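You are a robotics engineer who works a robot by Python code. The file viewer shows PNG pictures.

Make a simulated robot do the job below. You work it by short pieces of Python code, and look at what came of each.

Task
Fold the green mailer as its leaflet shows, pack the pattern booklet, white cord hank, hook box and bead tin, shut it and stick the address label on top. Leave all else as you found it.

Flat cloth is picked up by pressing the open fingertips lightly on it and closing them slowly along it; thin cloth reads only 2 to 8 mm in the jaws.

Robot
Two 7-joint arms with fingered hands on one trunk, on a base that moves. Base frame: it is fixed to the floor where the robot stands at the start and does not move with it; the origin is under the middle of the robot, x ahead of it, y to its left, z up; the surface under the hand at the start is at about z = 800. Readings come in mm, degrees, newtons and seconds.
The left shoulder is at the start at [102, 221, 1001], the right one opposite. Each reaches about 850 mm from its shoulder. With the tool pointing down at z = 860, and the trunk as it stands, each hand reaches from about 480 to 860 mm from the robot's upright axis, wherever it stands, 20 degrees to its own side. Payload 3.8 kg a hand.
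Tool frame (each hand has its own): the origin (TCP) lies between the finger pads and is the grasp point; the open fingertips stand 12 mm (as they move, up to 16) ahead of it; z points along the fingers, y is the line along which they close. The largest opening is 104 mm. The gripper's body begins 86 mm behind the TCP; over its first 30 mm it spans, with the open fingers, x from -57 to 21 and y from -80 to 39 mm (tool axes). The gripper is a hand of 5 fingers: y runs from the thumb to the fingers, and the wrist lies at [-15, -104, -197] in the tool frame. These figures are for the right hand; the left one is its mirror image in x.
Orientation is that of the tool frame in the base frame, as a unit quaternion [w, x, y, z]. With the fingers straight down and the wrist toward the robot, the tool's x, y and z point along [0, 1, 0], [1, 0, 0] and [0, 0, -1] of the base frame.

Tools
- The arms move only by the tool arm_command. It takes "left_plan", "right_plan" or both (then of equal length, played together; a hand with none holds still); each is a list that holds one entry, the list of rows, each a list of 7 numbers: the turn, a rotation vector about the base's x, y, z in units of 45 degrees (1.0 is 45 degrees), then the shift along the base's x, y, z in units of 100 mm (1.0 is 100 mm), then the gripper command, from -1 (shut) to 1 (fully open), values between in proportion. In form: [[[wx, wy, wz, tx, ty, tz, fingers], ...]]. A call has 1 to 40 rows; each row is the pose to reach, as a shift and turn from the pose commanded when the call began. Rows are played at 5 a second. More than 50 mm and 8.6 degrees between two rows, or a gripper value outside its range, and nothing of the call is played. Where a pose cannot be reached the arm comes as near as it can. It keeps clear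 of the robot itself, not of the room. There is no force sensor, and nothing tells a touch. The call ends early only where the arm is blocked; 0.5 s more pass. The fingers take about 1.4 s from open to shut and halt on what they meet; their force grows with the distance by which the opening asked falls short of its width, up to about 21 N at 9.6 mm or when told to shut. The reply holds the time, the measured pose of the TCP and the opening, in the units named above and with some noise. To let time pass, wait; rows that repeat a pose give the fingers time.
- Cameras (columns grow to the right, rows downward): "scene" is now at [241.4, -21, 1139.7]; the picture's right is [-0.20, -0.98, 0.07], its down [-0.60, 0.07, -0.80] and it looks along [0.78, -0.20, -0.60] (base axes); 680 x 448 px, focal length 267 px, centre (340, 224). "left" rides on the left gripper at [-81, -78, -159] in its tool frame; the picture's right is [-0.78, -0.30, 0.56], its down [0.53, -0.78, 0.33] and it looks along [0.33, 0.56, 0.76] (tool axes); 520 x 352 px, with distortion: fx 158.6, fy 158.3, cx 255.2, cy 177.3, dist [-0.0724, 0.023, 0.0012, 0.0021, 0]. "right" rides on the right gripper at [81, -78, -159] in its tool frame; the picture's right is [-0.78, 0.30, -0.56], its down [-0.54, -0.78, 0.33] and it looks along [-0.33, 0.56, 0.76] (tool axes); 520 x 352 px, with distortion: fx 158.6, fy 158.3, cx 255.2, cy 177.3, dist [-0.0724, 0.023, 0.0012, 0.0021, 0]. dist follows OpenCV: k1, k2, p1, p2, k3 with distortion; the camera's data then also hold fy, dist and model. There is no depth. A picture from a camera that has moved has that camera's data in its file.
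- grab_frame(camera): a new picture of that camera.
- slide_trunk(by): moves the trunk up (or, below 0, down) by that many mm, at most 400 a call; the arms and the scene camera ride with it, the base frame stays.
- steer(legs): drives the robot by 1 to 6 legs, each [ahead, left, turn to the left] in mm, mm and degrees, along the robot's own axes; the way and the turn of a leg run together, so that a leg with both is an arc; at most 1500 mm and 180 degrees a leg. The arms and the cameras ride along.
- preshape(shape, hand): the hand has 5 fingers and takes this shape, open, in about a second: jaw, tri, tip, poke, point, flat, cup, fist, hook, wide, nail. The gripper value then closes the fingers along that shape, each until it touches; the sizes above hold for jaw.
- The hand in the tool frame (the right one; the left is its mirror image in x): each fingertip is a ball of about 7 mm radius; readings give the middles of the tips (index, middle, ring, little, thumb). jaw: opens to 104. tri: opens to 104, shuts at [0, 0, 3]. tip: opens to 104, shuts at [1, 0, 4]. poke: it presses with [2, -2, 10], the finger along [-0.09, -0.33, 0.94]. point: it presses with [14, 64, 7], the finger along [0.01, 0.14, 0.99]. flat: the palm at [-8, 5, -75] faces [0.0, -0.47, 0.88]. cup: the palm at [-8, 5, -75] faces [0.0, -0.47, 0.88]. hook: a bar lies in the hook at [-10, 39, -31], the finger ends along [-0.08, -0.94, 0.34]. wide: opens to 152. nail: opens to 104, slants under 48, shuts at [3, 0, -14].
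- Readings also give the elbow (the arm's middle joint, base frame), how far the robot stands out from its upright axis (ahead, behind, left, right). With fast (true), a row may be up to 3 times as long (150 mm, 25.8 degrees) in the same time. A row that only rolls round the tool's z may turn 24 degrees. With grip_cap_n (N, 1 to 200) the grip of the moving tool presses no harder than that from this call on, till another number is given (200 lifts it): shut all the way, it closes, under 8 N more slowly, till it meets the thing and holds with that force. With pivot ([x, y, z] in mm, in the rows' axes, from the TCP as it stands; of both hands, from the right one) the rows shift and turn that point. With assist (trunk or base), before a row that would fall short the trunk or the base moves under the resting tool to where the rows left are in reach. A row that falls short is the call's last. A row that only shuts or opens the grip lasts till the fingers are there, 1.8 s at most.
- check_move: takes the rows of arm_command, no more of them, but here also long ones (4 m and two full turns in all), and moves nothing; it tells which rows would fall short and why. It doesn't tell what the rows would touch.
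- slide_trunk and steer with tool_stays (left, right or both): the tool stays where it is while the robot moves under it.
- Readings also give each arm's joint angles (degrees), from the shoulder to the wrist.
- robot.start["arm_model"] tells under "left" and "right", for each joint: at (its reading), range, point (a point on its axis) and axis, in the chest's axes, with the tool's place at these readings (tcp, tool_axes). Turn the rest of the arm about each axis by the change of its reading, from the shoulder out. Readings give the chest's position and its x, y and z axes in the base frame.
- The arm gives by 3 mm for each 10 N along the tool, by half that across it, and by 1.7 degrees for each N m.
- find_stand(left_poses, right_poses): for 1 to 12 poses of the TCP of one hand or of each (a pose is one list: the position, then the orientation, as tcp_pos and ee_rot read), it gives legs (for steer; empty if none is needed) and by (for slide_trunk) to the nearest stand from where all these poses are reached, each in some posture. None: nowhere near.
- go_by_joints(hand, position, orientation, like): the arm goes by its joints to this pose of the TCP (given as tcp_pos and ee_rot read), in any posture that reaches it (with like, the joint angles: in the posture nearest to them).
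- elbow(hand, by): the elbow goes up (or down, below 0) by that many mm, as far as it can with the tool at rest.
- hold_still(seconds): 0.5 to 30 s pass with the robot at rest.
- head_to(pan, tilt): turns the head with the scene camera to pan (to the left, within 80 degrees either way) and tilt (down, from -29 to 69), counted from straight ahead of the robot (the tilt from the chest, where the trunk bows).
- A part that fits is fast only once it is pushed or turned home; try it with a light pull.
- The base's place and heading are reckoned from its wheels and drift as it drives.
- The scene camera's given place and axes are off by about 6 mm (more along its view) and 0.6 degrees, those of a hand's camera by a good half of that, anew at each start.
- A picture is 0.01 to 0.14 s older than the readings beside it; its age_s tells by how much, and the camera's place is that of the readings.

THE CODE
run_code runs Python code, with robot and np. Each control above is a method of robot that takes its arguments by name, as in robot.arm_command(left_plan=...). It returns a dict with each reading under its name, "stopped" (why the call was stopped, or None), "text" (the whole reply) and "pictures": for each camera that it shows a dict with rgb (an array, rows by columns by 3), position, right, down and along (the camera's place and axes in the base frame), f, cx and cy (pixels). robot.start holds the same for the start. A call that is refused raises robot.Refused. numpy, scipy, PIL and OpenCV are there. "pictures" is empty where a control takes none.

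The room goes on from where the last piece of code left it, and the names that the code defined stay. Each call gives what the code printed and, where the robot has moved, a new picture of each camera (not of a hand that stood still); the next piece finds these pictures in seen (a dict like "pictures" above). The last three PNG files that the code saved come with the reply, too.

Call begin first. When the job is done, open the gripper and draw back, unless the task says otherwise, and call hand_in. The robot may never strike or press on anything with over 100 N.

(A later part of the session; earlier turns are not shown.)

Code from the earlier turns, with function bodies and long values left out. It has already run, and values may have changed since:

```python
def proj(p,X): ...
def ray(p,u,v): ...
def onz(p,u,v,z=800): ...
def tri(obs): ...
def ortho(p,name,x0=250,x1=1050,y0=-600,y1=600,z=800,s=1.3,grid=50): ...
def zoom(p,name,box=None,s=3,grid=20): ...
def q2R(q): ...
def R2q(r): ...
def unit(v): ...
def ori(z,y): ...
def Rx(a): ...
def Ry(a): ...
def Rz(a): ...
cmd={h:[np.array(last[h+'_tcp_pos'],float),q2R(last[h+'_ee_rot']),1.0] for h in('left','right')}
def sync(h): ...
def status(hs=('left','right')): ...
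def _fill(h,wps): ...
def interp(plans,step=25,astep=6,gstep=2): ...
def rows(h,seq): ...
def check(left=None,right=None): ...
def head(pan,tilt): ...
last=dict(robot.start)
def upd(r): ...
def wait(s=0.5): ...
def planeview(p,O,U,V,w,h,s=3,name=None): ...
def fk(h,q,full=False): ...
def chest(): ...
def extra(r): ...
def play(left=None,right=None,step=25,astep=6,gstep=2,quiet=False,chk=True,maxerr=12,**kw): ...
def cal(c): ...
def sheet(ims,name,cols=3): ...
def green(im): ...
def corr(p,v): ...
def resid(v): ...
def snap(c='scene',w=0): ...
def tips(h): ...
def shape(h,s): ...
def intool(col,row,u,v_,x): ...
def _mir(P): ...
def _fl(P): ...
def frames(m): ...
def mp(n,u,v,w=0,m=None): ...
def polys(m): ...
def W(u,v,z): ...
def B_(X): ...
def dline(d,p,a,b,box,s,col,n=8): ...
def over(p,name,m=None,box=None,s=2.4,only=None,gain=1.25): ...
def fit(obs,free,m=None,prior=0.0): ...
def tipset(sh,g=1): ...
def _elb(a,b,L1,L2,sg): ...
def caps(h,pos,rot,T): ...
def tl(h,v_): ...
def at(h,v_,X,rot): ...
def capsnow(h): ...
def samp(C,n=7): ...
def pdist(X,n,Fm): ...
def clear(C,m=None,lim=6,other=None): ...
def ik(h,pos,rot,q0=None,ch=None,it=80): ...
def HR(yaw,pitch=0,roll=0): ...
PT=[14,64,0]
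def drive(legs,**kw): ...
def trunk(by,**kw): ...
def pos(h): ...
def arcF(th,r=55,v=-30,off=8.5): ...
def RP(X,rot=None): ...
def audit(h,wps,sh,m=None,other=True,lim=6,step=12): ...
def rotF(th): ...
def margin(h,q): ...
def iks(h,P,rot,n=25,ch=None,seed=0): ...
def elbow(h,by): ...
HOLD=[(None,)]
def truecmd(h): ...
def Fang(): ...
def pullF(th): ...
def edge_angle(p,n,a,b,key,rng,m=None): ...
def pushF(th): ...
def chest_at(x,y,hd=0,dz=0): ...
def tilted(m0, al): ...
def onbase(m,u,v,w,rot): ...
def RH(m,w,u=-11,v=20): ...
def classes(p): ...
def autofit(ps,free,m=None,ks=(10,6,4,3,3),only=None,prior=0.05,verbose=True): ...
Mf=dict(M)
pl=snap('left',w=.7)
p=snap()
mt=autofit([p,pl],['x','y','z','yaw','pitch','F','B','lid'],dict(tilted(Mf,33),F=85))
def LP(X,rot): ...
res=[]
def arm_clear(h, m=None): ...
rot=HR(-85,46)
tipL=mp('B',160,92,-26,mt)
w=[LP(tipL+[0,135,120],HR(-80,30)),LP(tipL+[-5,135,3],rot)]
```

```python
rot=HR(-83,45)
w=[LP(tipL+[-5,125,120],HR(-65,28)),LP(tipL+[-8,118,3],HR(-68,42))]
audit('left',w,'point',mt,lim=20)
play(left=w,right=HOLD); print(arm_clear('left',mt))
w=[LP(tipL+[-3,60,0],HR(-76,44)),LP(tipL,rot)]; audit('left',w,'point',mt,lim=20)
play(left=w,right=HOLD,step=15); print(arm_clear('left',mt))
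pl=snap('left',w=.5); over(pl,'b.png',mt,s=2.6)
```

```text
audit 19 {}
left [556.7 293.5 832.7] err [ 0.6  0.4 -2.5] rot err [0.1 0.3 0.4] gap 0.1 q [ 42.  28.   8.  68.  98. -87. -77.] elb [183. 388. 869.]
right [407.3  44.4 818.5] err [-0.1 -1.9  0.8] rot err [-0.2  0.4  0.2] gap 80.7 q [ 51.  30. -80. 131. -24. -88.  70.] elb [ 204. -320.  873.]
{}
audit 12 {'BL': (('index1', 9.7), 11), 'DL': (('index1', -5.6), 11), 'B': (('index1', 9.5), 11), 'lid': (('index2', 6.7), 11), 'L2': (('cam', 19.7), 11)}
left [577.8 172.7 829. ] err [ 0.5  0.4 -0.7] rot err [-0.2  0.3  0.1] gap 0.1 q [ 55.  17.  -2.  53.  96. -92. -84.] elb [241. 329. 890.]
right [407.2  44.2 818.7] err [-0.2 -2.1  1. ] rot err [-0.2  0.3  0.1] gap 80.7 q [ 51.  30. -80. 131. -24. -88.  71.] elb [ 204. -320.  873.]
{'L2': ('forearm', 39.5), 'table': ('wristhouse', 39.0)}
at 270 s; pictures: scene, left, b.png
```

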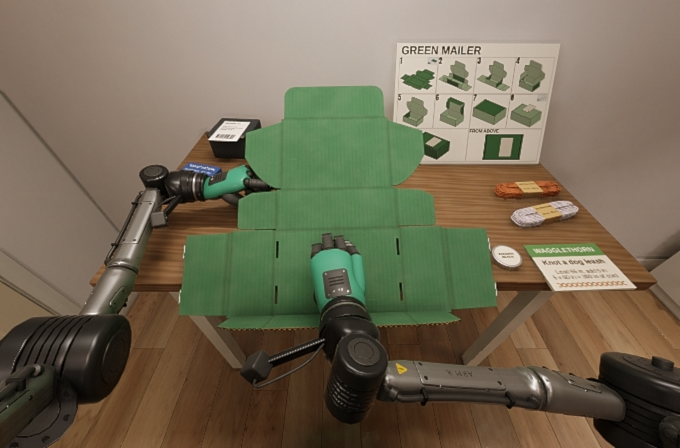

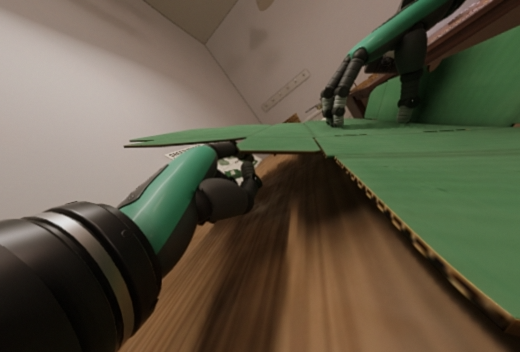

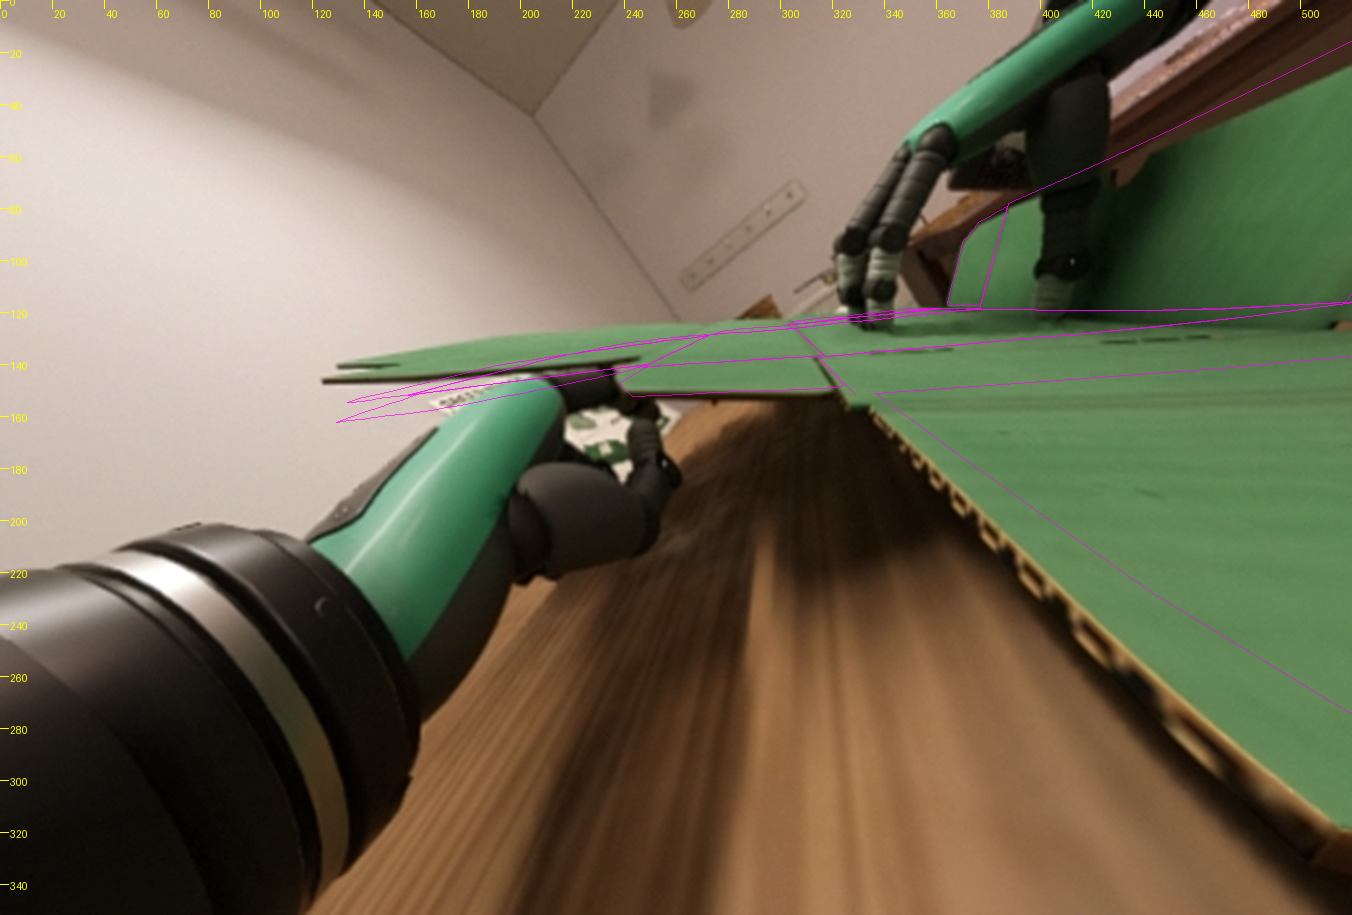

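```python
Mf=dict(Mf,x=429.5,y=26.5,yaw=2.9)
Mh=dict(Mf,x=431.4,y=27.2,yaw=2.8)
def stage(t):
    al=33*(1-t); be=31+t*34; m=dict(tilted(Mf,al),B=be-al)
    dep=np.interp(t,[0,.35,1],[26,13,9.5]); L=LP(mp('B',158,92,-dep,m),HR(np.interp(t,[0,1],[-83,-93]),45))
    Rr=RH(tilted(Mh,al-2*t),np.interp(t,[0,.5,1],[11.5,9.5,8.5]),-14)
    return m,L,Rr
for t in(0,.25,.5,.75,1):
    m,L,Rr=stage(t); print(t,clear(caps('left',*L,tipset('point')),m),clear(caps('right',*Rr,tipset('jaw',.55)),m))
S=[stage(t) for t in np.linspace(0.05,.5,10)]
play(left=[s[1] for s in S],right=[s[2] for s in S],step=5,astep=2)
pl=snap('left',w=.5); p=snap(); m=autofit([p,pl],['x','y','z','yaw','pitch','B','lid','DL'],S[-1][0]); print(S[-1][0]); over(pl,'b.png',m,s=2.6)
```

```text
0 {'DL': ('index1', -5.1)} {'base': ('thumb2', -0.8)}
0.25 {'B': ('index2', 4.9), 'BL': ('thumb2', 5.7), 'lid': ('index2', 0.5), 'DL': ('index1', -9.7)} {'base': ('middle2', -2.2)}
0.5 {'B': ('index2', 3.3), 'BL': ('thumb2', 1.6), 'lid': ('index2', -1.9), 'DL': ('index1', -9.6)} {'base': ('middle2', -3.7)}
0.75 {'B': ('index2', 2.9), 'BL': ('thumb2', 1.1), 'lid': ('index2', -1.3), 'DL': ('index1', -8.0)} {'base': ('middle2', -4.7)}
1 {'B': ('index2', 1.7), 'BL': ('thumb2', 1.0), 'lid': ('index2', -0.5), 'DL': ('index1', -4.2)} {'base': ('middle2', -5.7), 'table': ('middle2', -3.4)}
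left [572.4 172.6 835.5] err [-0.1  1.6 -1.9] rot err [-0.1  0.4  0.4] gap 95.8 q [ 59.  17.  -4.  47.  97. -97. -87.] elb [256. 329. 906.]
right [413.5  45.4 818.1] err [ 0.4 -1.   4.2] rot err [ 0.1 -1.3 -0.2] gap 79.8 q [ 54.  27. -70. 129.  -0. -93.  64.] elb [ 220. -301.  881.]
fit {'x': 427.4, 'y': 26.4, 'z': 8.3, 'yaw': 2.7, 'pitch': -14.9, 'B': 37.9, 'lid': -2.3, 'DL': 14.4} n 206 rms 0.7
{'x': np.float64(428.06506048721485), 'y': np.float64(26.5), 'yaw': 2.9, 'F': 79.7, 'B': np.float64(31.5), 'FL': 0, 'FR': 0, 'BL': 0, 'BR': 0, 'L': 0, 'R': 0, 'L1': 0, 'L2': 0, 'R1': 0, 'R2': 0, 'lid': 0, 'DL': 0, 'DR': 0, 'T': 0, 'z': np.float64(6.896605547548347), 'pitch': np.float64(-16.5)}
at 273 s; pictures: scene, right, left, b.png
```

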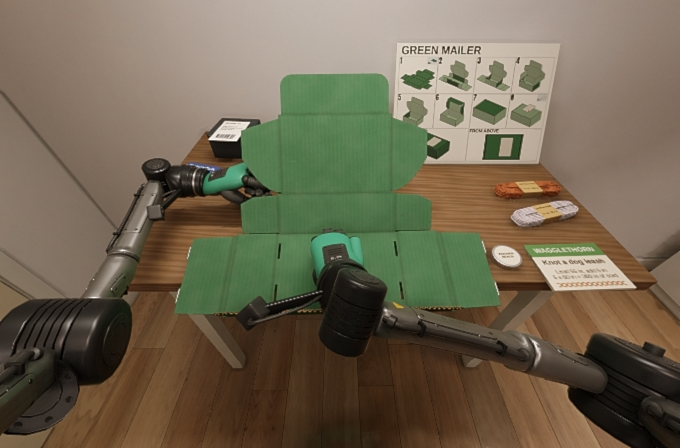

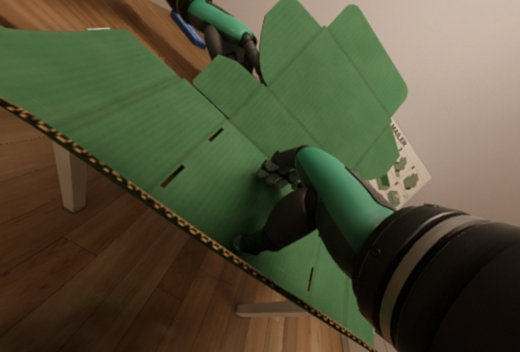

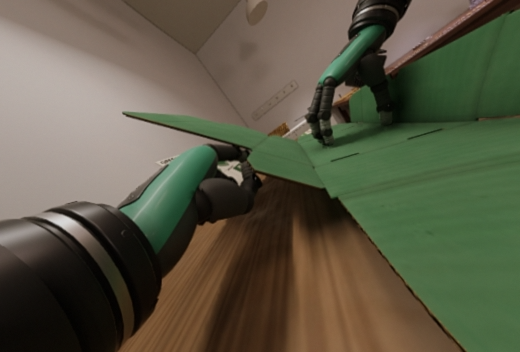

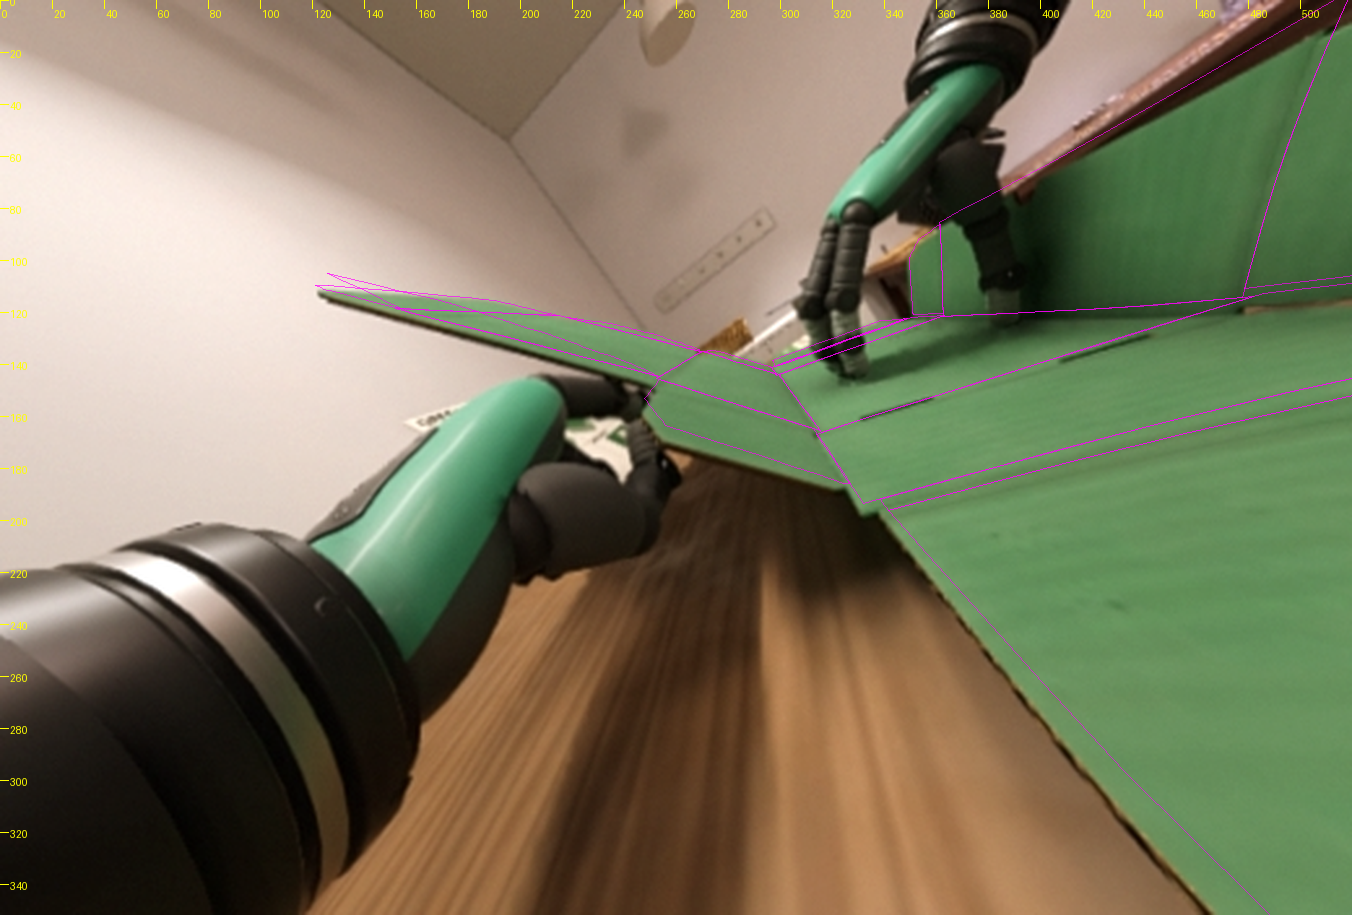

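```python
S=[stage(t) for t in np.linspace(0.55,1,10)]
play(left=[s[1] for s in S],right=[s[2] for s in S],step=5,astep=2)
pl=snap('left',w=.5); p=snap(); m=autofit([p,pl],['x','y','yaw','B','lid','DL'],dict(Mf,B=65))
M=m
def pushB(th,u=150,v=88,yw=None): return LP(mp('B',u,v,-9.5,dict(M,B=th)),HR(np.interp(th,[65,125],[-93,-108]) if yw is None else yw,45))
for th in (70,85,95): print(th,clear(caps('left',*pushB(th),tipset('point')),dict(M,B=th)),clear(capsnow('right'),dict(M,B=th),lim=15))
play(left=[pushB(t,u=155) for t in (70,75,80,85)],right=HOLD,step=5,astep=2)
pl=snap('left',w=.5); p=snap(); M=autofit([p,pl],['x','y','yaw','B','lid','DL'],dict(M,B=85)); over(pl,'b.png',s=2.6); print(B_(tips('right')))
```

```text
left [561.3 170.3 826.9] err [0.8 1.4 0.6] rot err [-0.2  0.4  0.3] gap 0.0 q [  61.   16.   -5.   42.   97. -102.  -91.] elb [264. 324. 916.]
right [418.5  47.7 815.1] err [1.7 1.2 5.5] rot err [ 0.2 -1.3 -0.1] gap 79.6 q [ 57.  22. -61. 120.  21. -98.  58.] elb [ 240. -281.  890.]
fit {'x': 429.9, 'y': 27.9, 'yaw': 2.6, 'B': 67.3, 'lid': -0.8, 'DL': 3.6} n 209 rms 0.7
70 {'B': ('index2', 1.0), 'BL': ('thumb2', 1.1), 'lid': ('index2', 0.3), 'DL': ('index1', -1.4)} {'base': ('middle2', 0.8), 'F': ('thumb2', 9.9), 'table': ('middle2', 3.1)}
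85 {'B': ('index2', 1.4), 'BL': ('thumb2', 3.1), 'lid': ('index2', 2.7), 'DL': ('index2', 5.1)} {'base': ('middle2', 0.8), 'F': ('thumb2', 9.9), 'table': ('middle2', 3.1)}
95 {'B': ('index2', 1.4), 'BL': ('thumb2', 4.4), 'lid': ('index2', 3.0)} {'base': ('middle2', 0.8), 'F': ('thumb2', 9.9), 'B': ('middle1', 10.4), 'table': ('middle2', 3.1)}
left [539.9 162.7 833.9] err [ 1.3 -0.2  0.1] rot err [0.  0.3 0.4] gap 96.0 q [  60.   16.   -6.   46.   98. -105.  -88.] elb [262. 325. 908.]
right [416.3  47.  814.9] err [-0.5  0.5  5.3] rot err [ 0.2 -1.3 -0.1] gap 79.6 q [ 57.  22. -61. 120.  21. -98.  58.] elb [ 239. -284.  888.]
fit {'x': 429.4, 'y': 27.7, 'yaw': 2.7, 'B': 81.7, 'lid': 0.5, 'DL': -0.5} n 136 rms 0.85
[[ 34.1  32.6 810.6]
 [ 35.6  15.5 810.4]
 [ 38.9   0.2 814. ]
 [ 42.2 -15.9 829.4]
 [-60.2  13.8 812.2]]
at 279 s; pictures: scene, right, left, b.png
```

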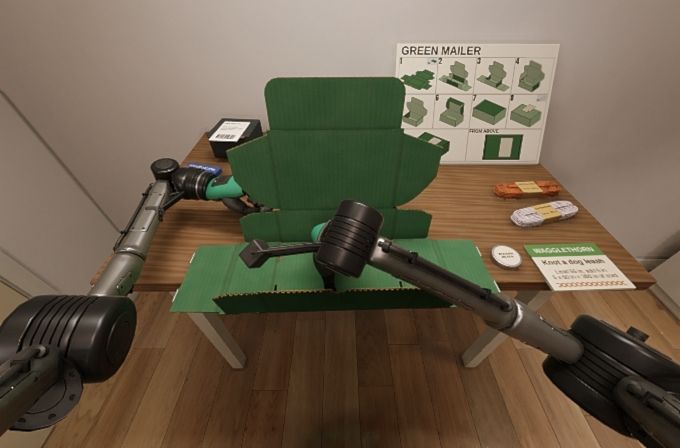

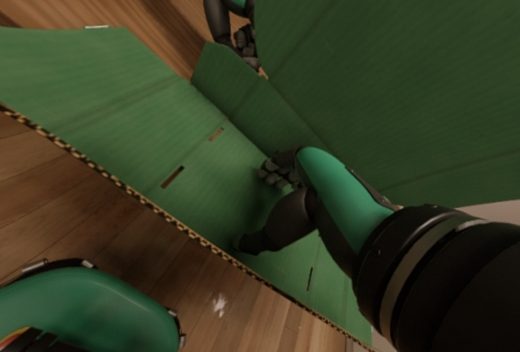

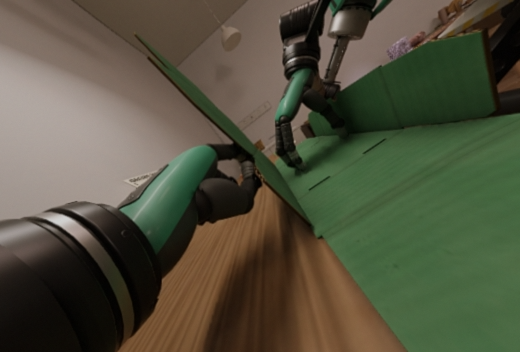

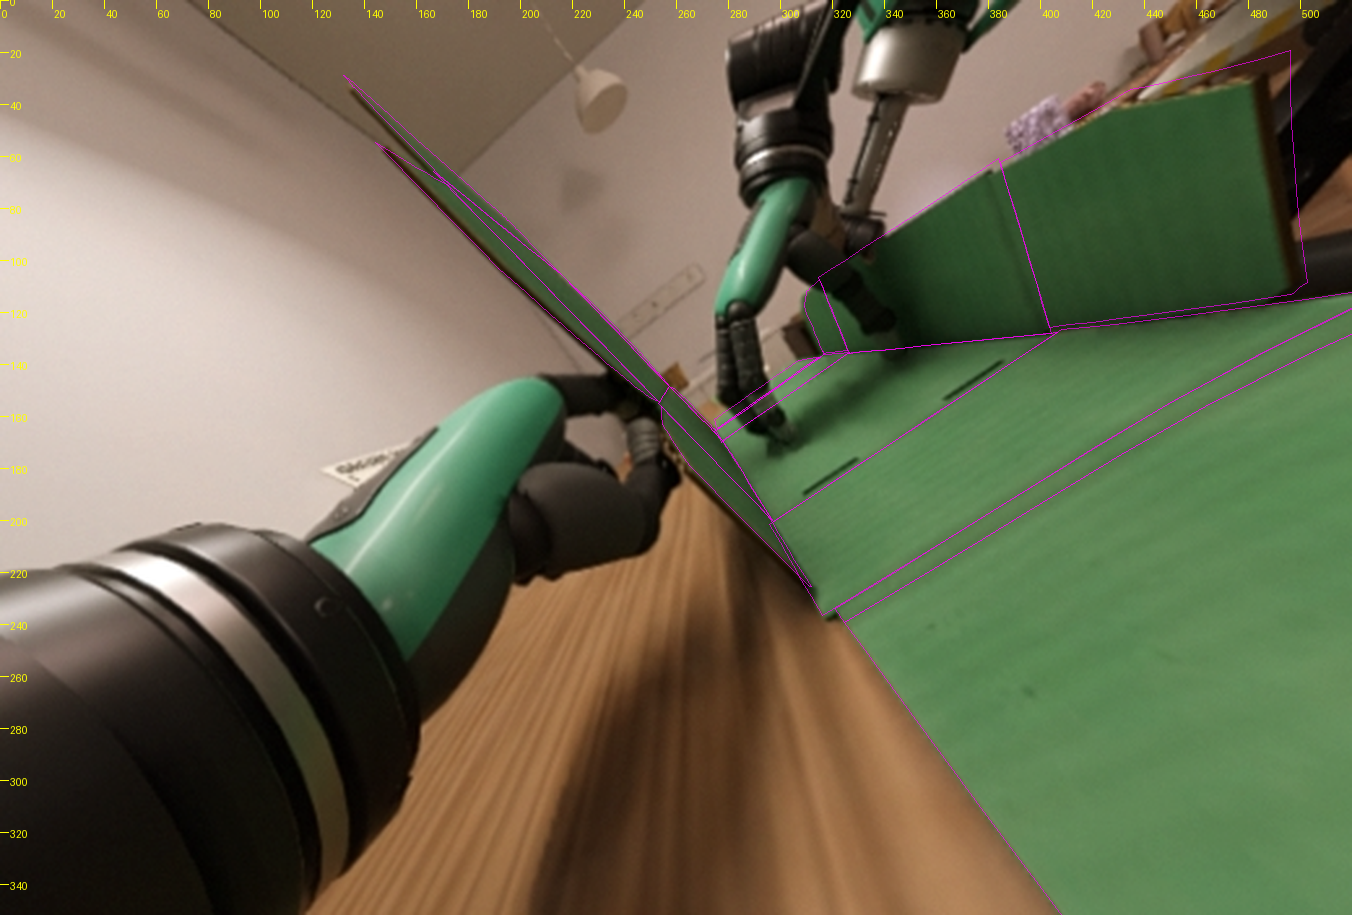

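```python
play(left=[pushB(t,u=152) for t in (90,95,85,75,65,55)],right=HOLD,step=6,astep=3)
pl=snap('left',w=.5); p=snap(); M=autofit([p,pl],['x','y','yaw','B','F'],dict(M,B=66))
rH=HR(8,3)
w=[(*RH(M,20,-14),.55),RH(M,105,-16),RH(M,105,-50),RH(M,30,-50)]
audit('right',w,'jaw',lim=10)
play(right=w,step=15)
pl=snap('left',w=.5); p=snap(); M=autofit([p,pl],['x','y','yaw','B','F'],M); over(pl,'b.png',s=2.6); print(B_(tips('right')))
```

```text
left [569.8 165.8 809.9] err [ 0.8 -0.3 -2.9] rot err [-0.2  0.2 -0.1] gap 96.0 q [  66.   15.   -6.   30.   94. -102.  -97.] elb [282. 317. 937.]
right [415.8  47.1 815.2] err [-1.   0.6  5.6] rot err [ 0.2 -1.3 -0.1] gap 80.4 q [ 57.  22. -61. 120.  21. -98.  58.] elb [ 239. -284.  888.]
fit {'x': 428.8, 'y': 27.4, 'yaw': 2.8, 'B': 58.9, 'F': 78.7} n 208 rms 0.68
audit 20 {'base': (('thumb2', 1.3), 0), 'F': (('thumb1', -9.8), 19), 'table': (('middle2', 4.6), 0)}
right [381.2  43.  830.5] err [ 3.3 -1.9 -1. ] rot err [ 0.1  0.2 -0.2] gap 78.9 q [  58.   25.  -66.  130.   19. -102.   65.] elb [ 236. -296.  895.]
fit {'x': 418.3, 'y': 28.3, 'yaw': 5.0, 'B': 55.7, 'F': 74.6} n 37 rms 1.17
[[ 11.1  28.8 829.4]
 [ 13.8  11.4 829.2]
 [ 14.4  -3.8 832.9]
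 [ 16.2 -20.  848.4]
 [-83.7  13.6 825.2]]
at 288 s; pictures: scene, right, left, b.png
```

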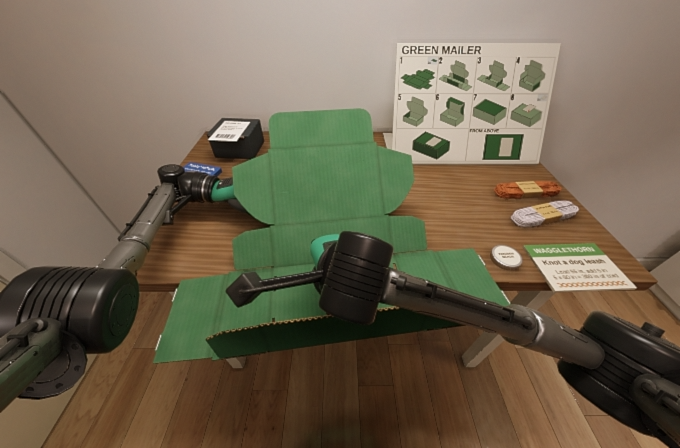

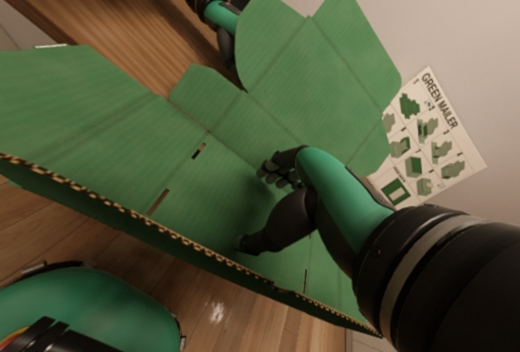

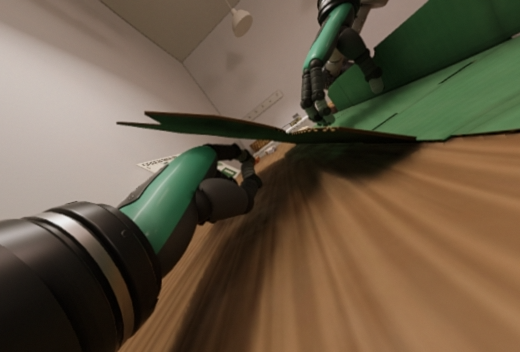

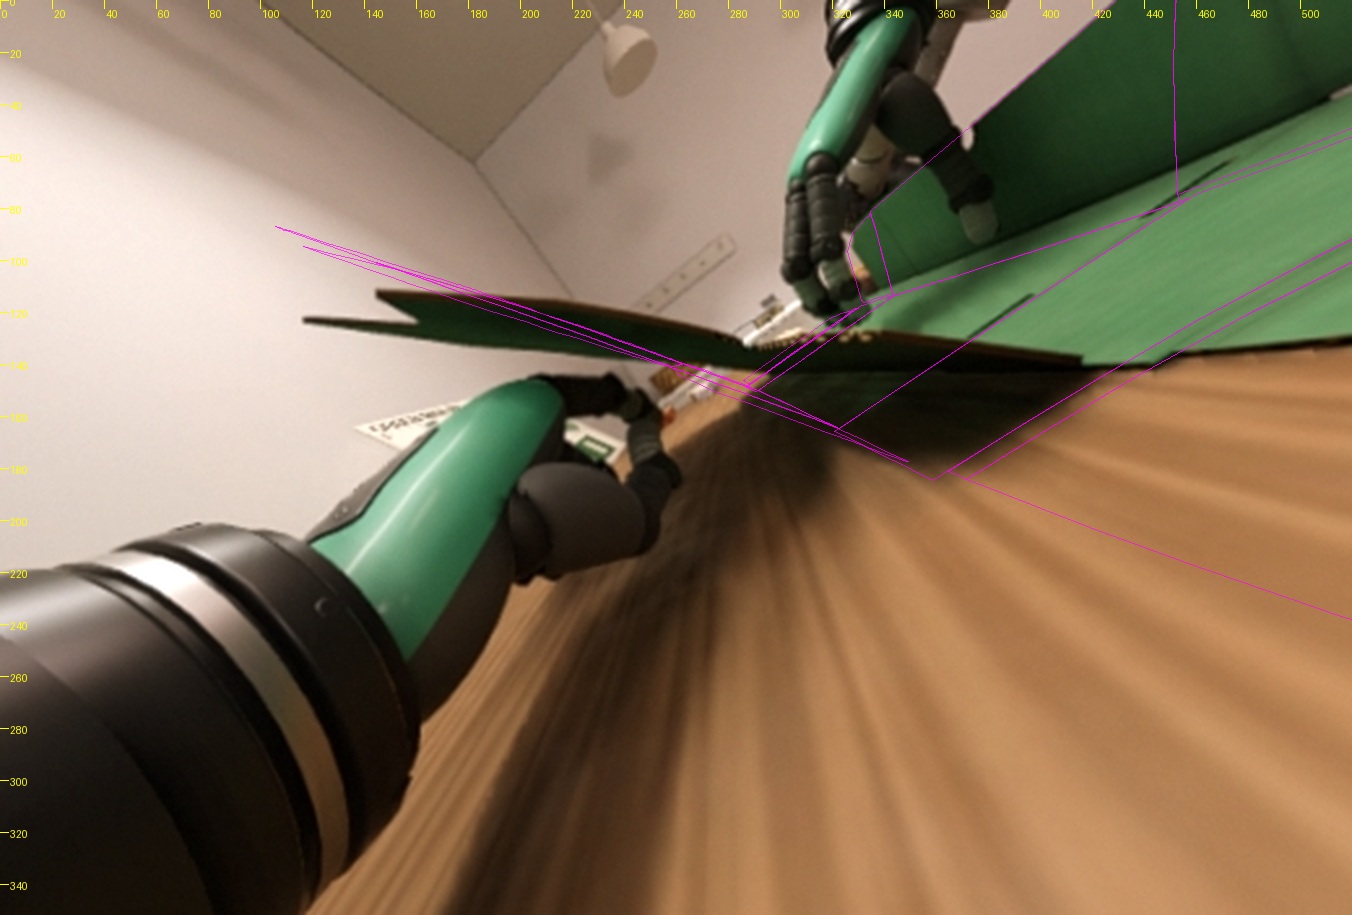

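```python
pr=snap('right')
m=fit([(p,'L2',-71,281.5,(154.5,361.5)),(p,'L2',71,281.5,(181,280)),(p,'R2',71,-281.5,(480,250)),(p,'DL',274,177.3,(238,169)),(p,'DR',274,-177.3,(410,153.5))],['x','y','yaw','B','lid'],dict(M,lid=0))
M=autofit([p,pl,pr],['x','y','yaw','B','F','lid'],m,ks=(6,4,3,3)); 
over(p,'a.png',box=(130,90,560,400),s=3.6); over(pr,'b.png',s=2.6); print(B_(tips('right')), B_(tips('left'))[0])
```

```text
{'x': 377.5, 'y': 21.3, 'yaw': 8.0, 'B': 37.3, 'lid': 0.1} res [-0.1  0.4  1.8 -1.  -4.7 -0.3 -0.9  0.4  1.4  4.4]
fit {'x': 378.7, 'y': 23.5, 'yaw': 8.6, 'B': 41.4, 'F': 94.4, 'lid': 0.4} n 217 rms 0.83
[[ 52.8  26.8 829.4]
 [ 54.4   9.3 829.2]
 [ 54.1  -5.8 832.9]
 [ 54.8 -22.2 848.4]
 [-42.9  17.7 825.2]] [189.9  72.6 855.4]
at 288 s; pictures: a.png, b.png
```

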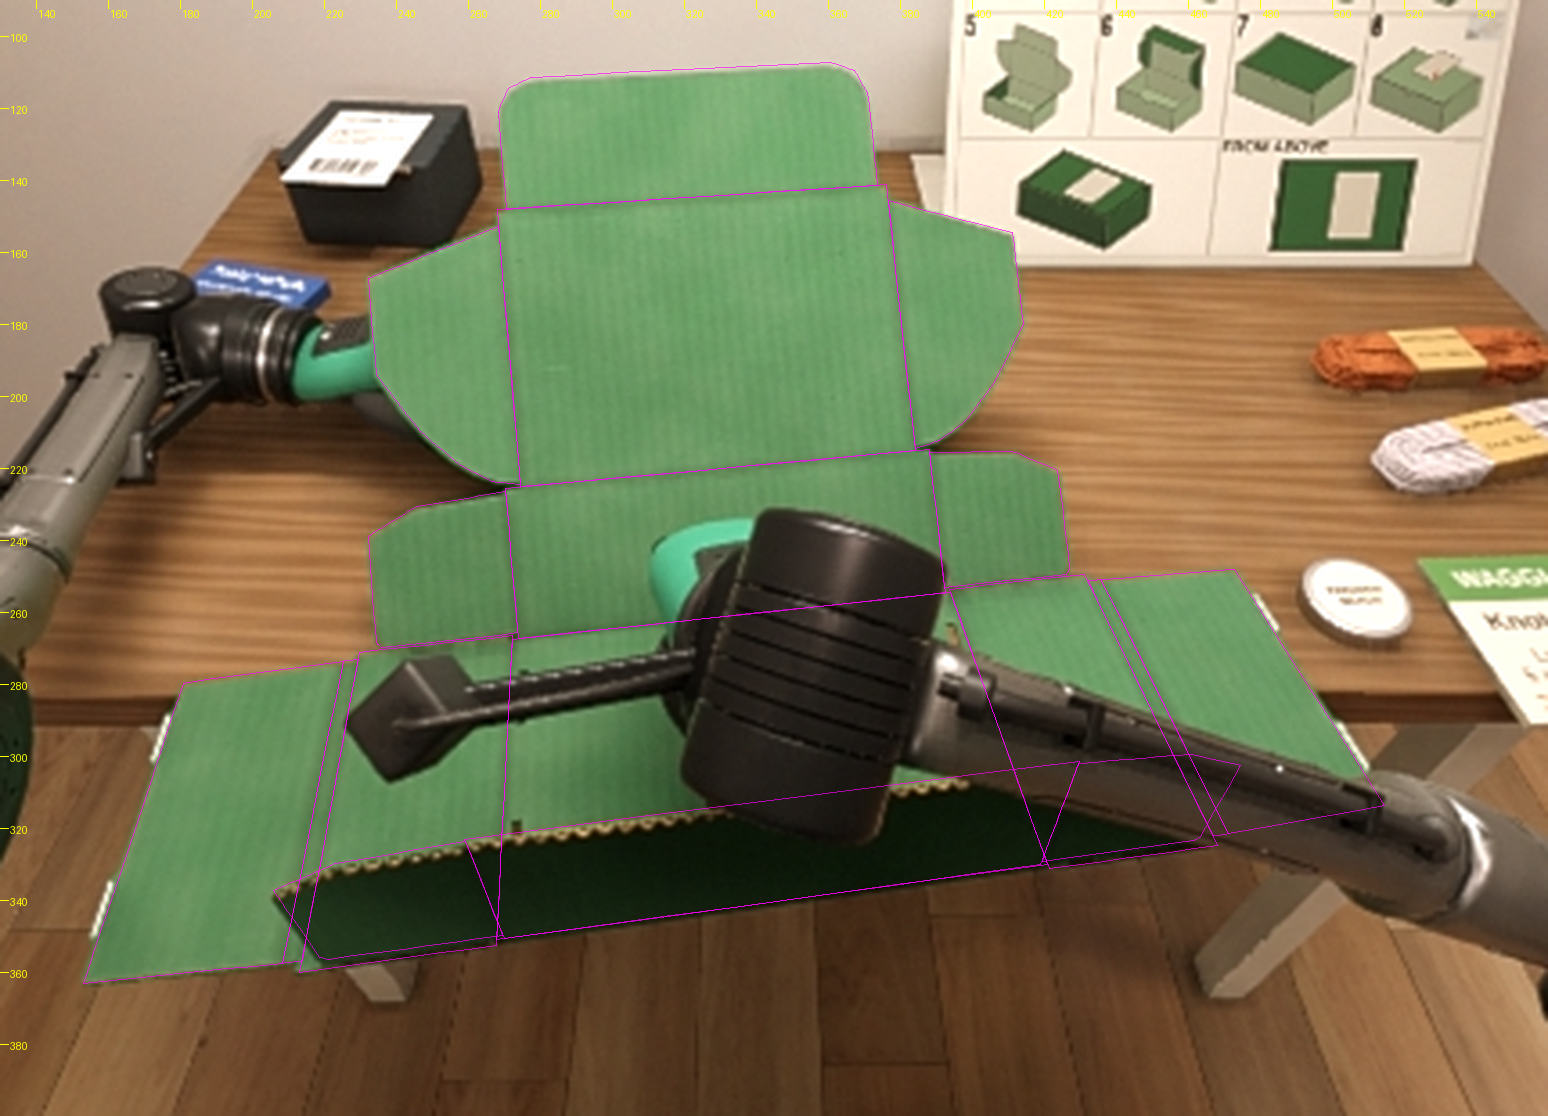

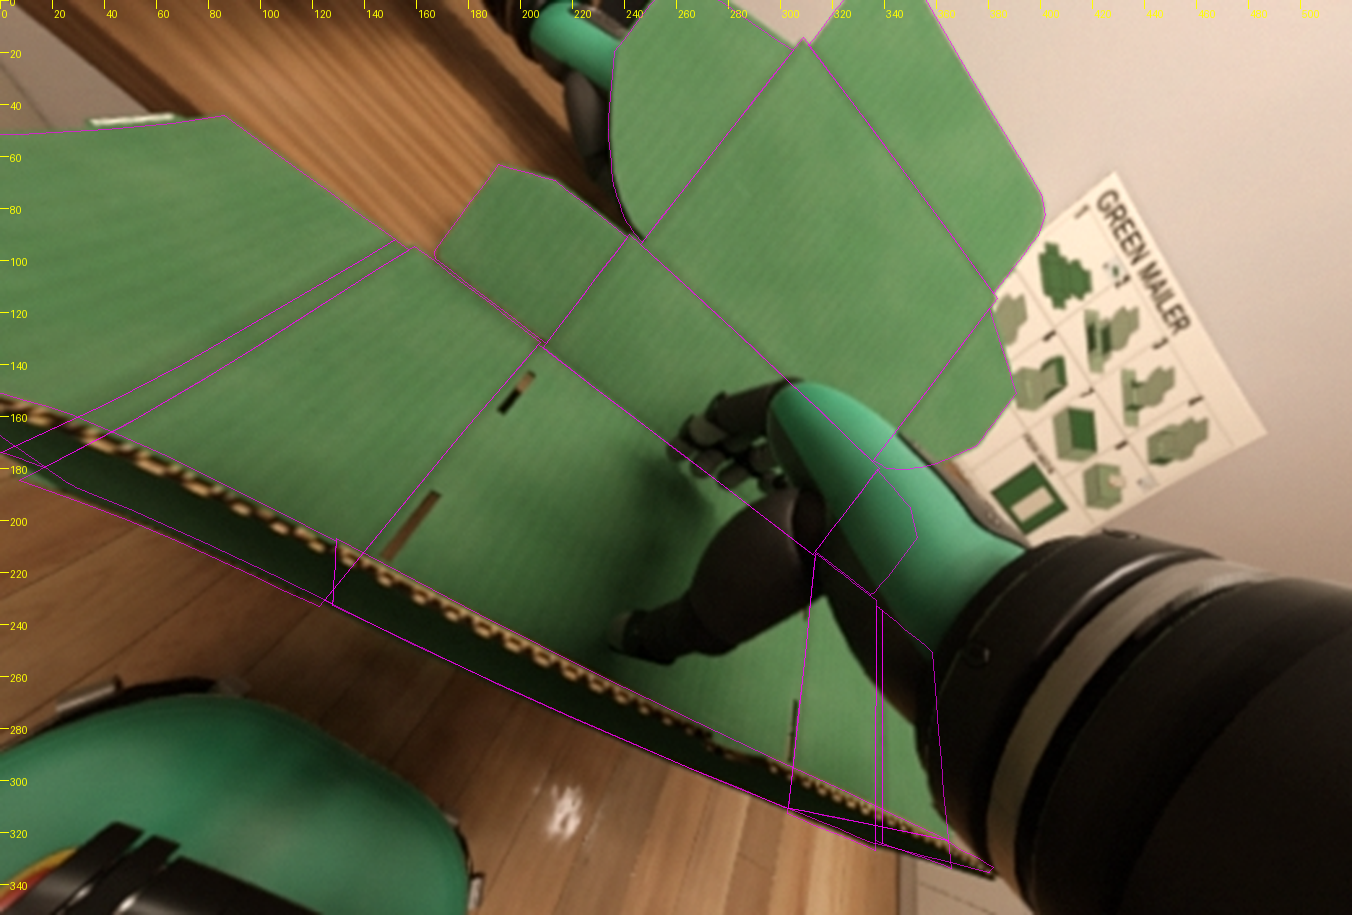

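```python
def audit(h,wps,sh,m=None,other=True,lim=8,step=10,ok=(),stop=1.0):
    seq=interp({h:wps},step,5)[h]; oc=capsnow('left' if h=='right' else 'right') if other else None; worst={}
    for k,(P,r_,g) in enumerate(seq):
        for n,val in clear(caps(h,P,r_,tipset(sh,g)),m,lim,oc).items():
            if n not in worst or val[-1]<worst[n][0][-1]: worst[n]=(val,k)
    print('audit',h,len(seq),worst)
    bad=[n for n in worst if worst[n][0][-1]<stop and n not in ok]
    if bad: raise RuntimeError('would touch '+str(bad))
def go(h,wps,ok=(),m=None,stop=1.0,**kw):
    audit(h,wps,last[h+'_shape'],m,ok=ok,stop=stop); return play(**{h:wps},**kw)
M['F']=92
sync('right'); cmd['right'][1]=HR(8+2.8,3); cmd['right'][0]=truecmd('right')
c=cmd['right'][0]
rP=HR(M['yaw'],10)
go('right',[(c+[0,0,95],),(W(-74,8,935),rP,-.2)])
wait(1)
go('right',[(W(-74,8,860),rP,-.2)],step=12)
pr=snap('right',w=.5); p=snap(); M=autofit([p,pr],['x','y','yaw','B','lid'],M,ks=(4,3,3)); over(pr,'b.png',s=2.6)
```

```text
audit right 18 {}
CHECK (8 rows): right hand would fall short: row 8 (row 8: joint 4, 6 at its end (1 is at the shoulder); short by 21.0 mm and 2.0 degrees; the last pose is in reach with the trunk moved by 100.0 mm; with assist the robot looks for a place from which the rows are in reach)
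right fingertips at the last pose, as now bent (base frame): [[350.0, 33.0, 939.0], [354.0, 17.0, 939.0], [355.0, 1.0, 943.0], [356.0, -15.0, 958.0], [259.0, 13.0, 923.0]]
Traceback (most recent call last):
  File "code48", line 16, in <module>
    go('right',[(c+[0,0,95],),(W(-74,8,935),rP,-.2)])
    ~~^^^^^^^^^^^^^^^^^^^^^^^^^^^^^^^^^^^^^^^^^^^^^^^
  File "code48", line 11, in go
    audit(h,wps,last[h+'_shape'],m,ok=ok,stop=stop); return play(**{h:wps},**kw)
                                                            ~~~~^^^^^^^^^^^^^^^^
  File "code9", line 9, in play
    print('CHECK (%d rows):'%len(idx),t); raise RuntimeError('not in reach, nothing moved')
                                          ^^^^^^^^^^^^^^^^^^^^^^^^^^^^^^^^^^^^^^^^^^^^^^^^^
RuntimeError: not in reach, nothing moved
at 288 s; pictures: scene
```

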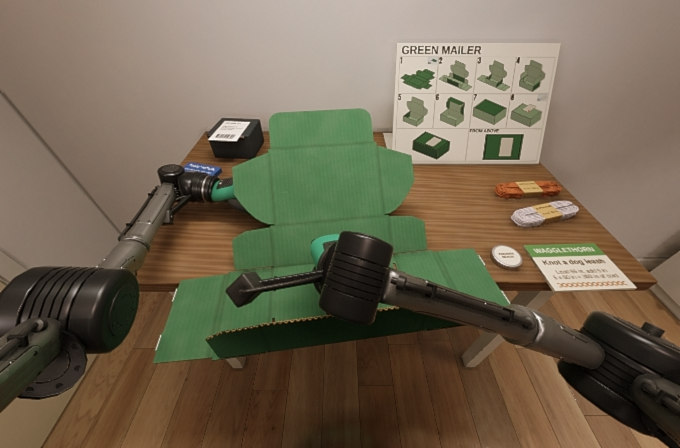

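```python
tl0=tips('left')[0]
go('left',[LP(tl0+[0,50,0],HR(-80,44)),LP(tl0+[-5,125,5],HR(-66,40)),LP(tl0+[-10,190,110],HR(-55,25))],stop=-1,step=15)
go('right',[(c+[0,0,95],)])
pr=snap('right',w=.5); p=snap(); M=autofit([p,pr],['x','y','yaw','B','lid'],M,ks=(4,3,3))
go('right',[(c+[20,0,120],)])
print(tips('left')[0],arm_clear('left'),arm_clear('right'))
```

```text
audit left 29 {'DL': (('palm', 4.4), 2)}
left [525.8 368.5 934.7] err [ 2.  -0.8 -3.6] rot err [-0.  -0.1 -0.3] gap 96.0 q [ 41.  43.  10.  88.  91. -88. -50.] elb [160. 452. 908.]
audit right 10 {}
right [377.2  45.1 923.6] err [-1.5  0.8 -2. ] rot err [-0.1  0.1 -0. ] gap 78.9 q [  70.   20.  -58.  131.   32. -114.   66.] elb [ 282. -271.  940.]
fit {'x': 377.8, 'y': 23.4, 'yaw': 8.5, 'B': 43.6, 'lid': -1.7} n 182 rms 0.55
audit right 4 {}
right [401.2  44.3 948.6] err [ 2.5 -0.  -2. ] rot err [-0.1  0.1 -0.1] gap 78.9 q [  80.   22.  -59.  127.   41. -110.   68.] elb [ 298. -280.  981.]
[546.3 314.8 961.3] {} {}
at 296 s; pictures: scene, right, left
```

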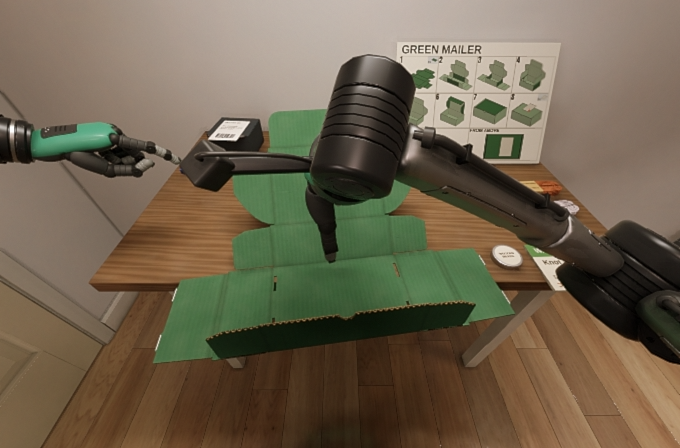

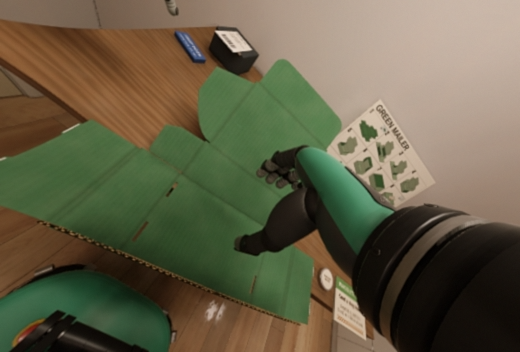

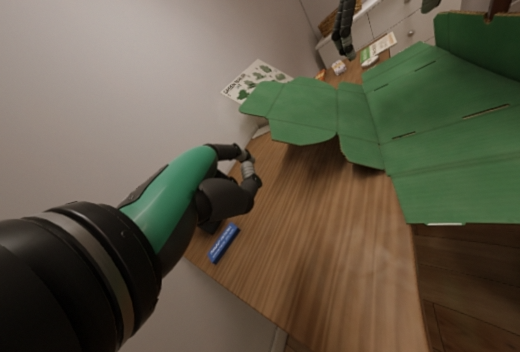

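```python
drive([[-85,0,0]])
pr=snap('right',w=.5); p=snap(); pl=snap('left'); M=autofit([p,pl,pr],['x','y','yaw','B','lid','F'],M,ks=(4,3,3))
rP=HR(M['yaw'],5)
go('right',[(W(-76,10,935),rP,-.2)])
wait(1)
go('right',[(W(-76,10,858),rP,-.2)],step=12)
pr=snap('right',w=.5); pl=snap('left'); over(pr,'b.png',s=2.6);over(pl,'a.png',s=2.6)
```

```text
None [] [-122.0, 25.2, -0.1]
fit {'x': 378.1, 'y': 23.3, 'yaw': 8.6, 'B': 43.0, 'lid': -1.2, 'F': 94.2} n 298 rms 0.51
audit right 3 {}
right [301.8  23.  933.4] err [ 0.3  1.2 -1.6] rot err [-0.2  0.1  0.1] gap 48.5 q [  82.   29.  -65.  133.   42. -107.   75.] elb [ 204. -315.  997.]
audit right 8 {}
right [300.5  25.  855.8] err [-1.   3.2 -2.2] rot err [-0.4  0.3  0.1] gap 42.6 q [ 75.  32. -75. 133.  30. -99.  77.] elb [ 187. -328.  967.]
at 303 s; pictures: scene, right, left, b.png, a.png
```

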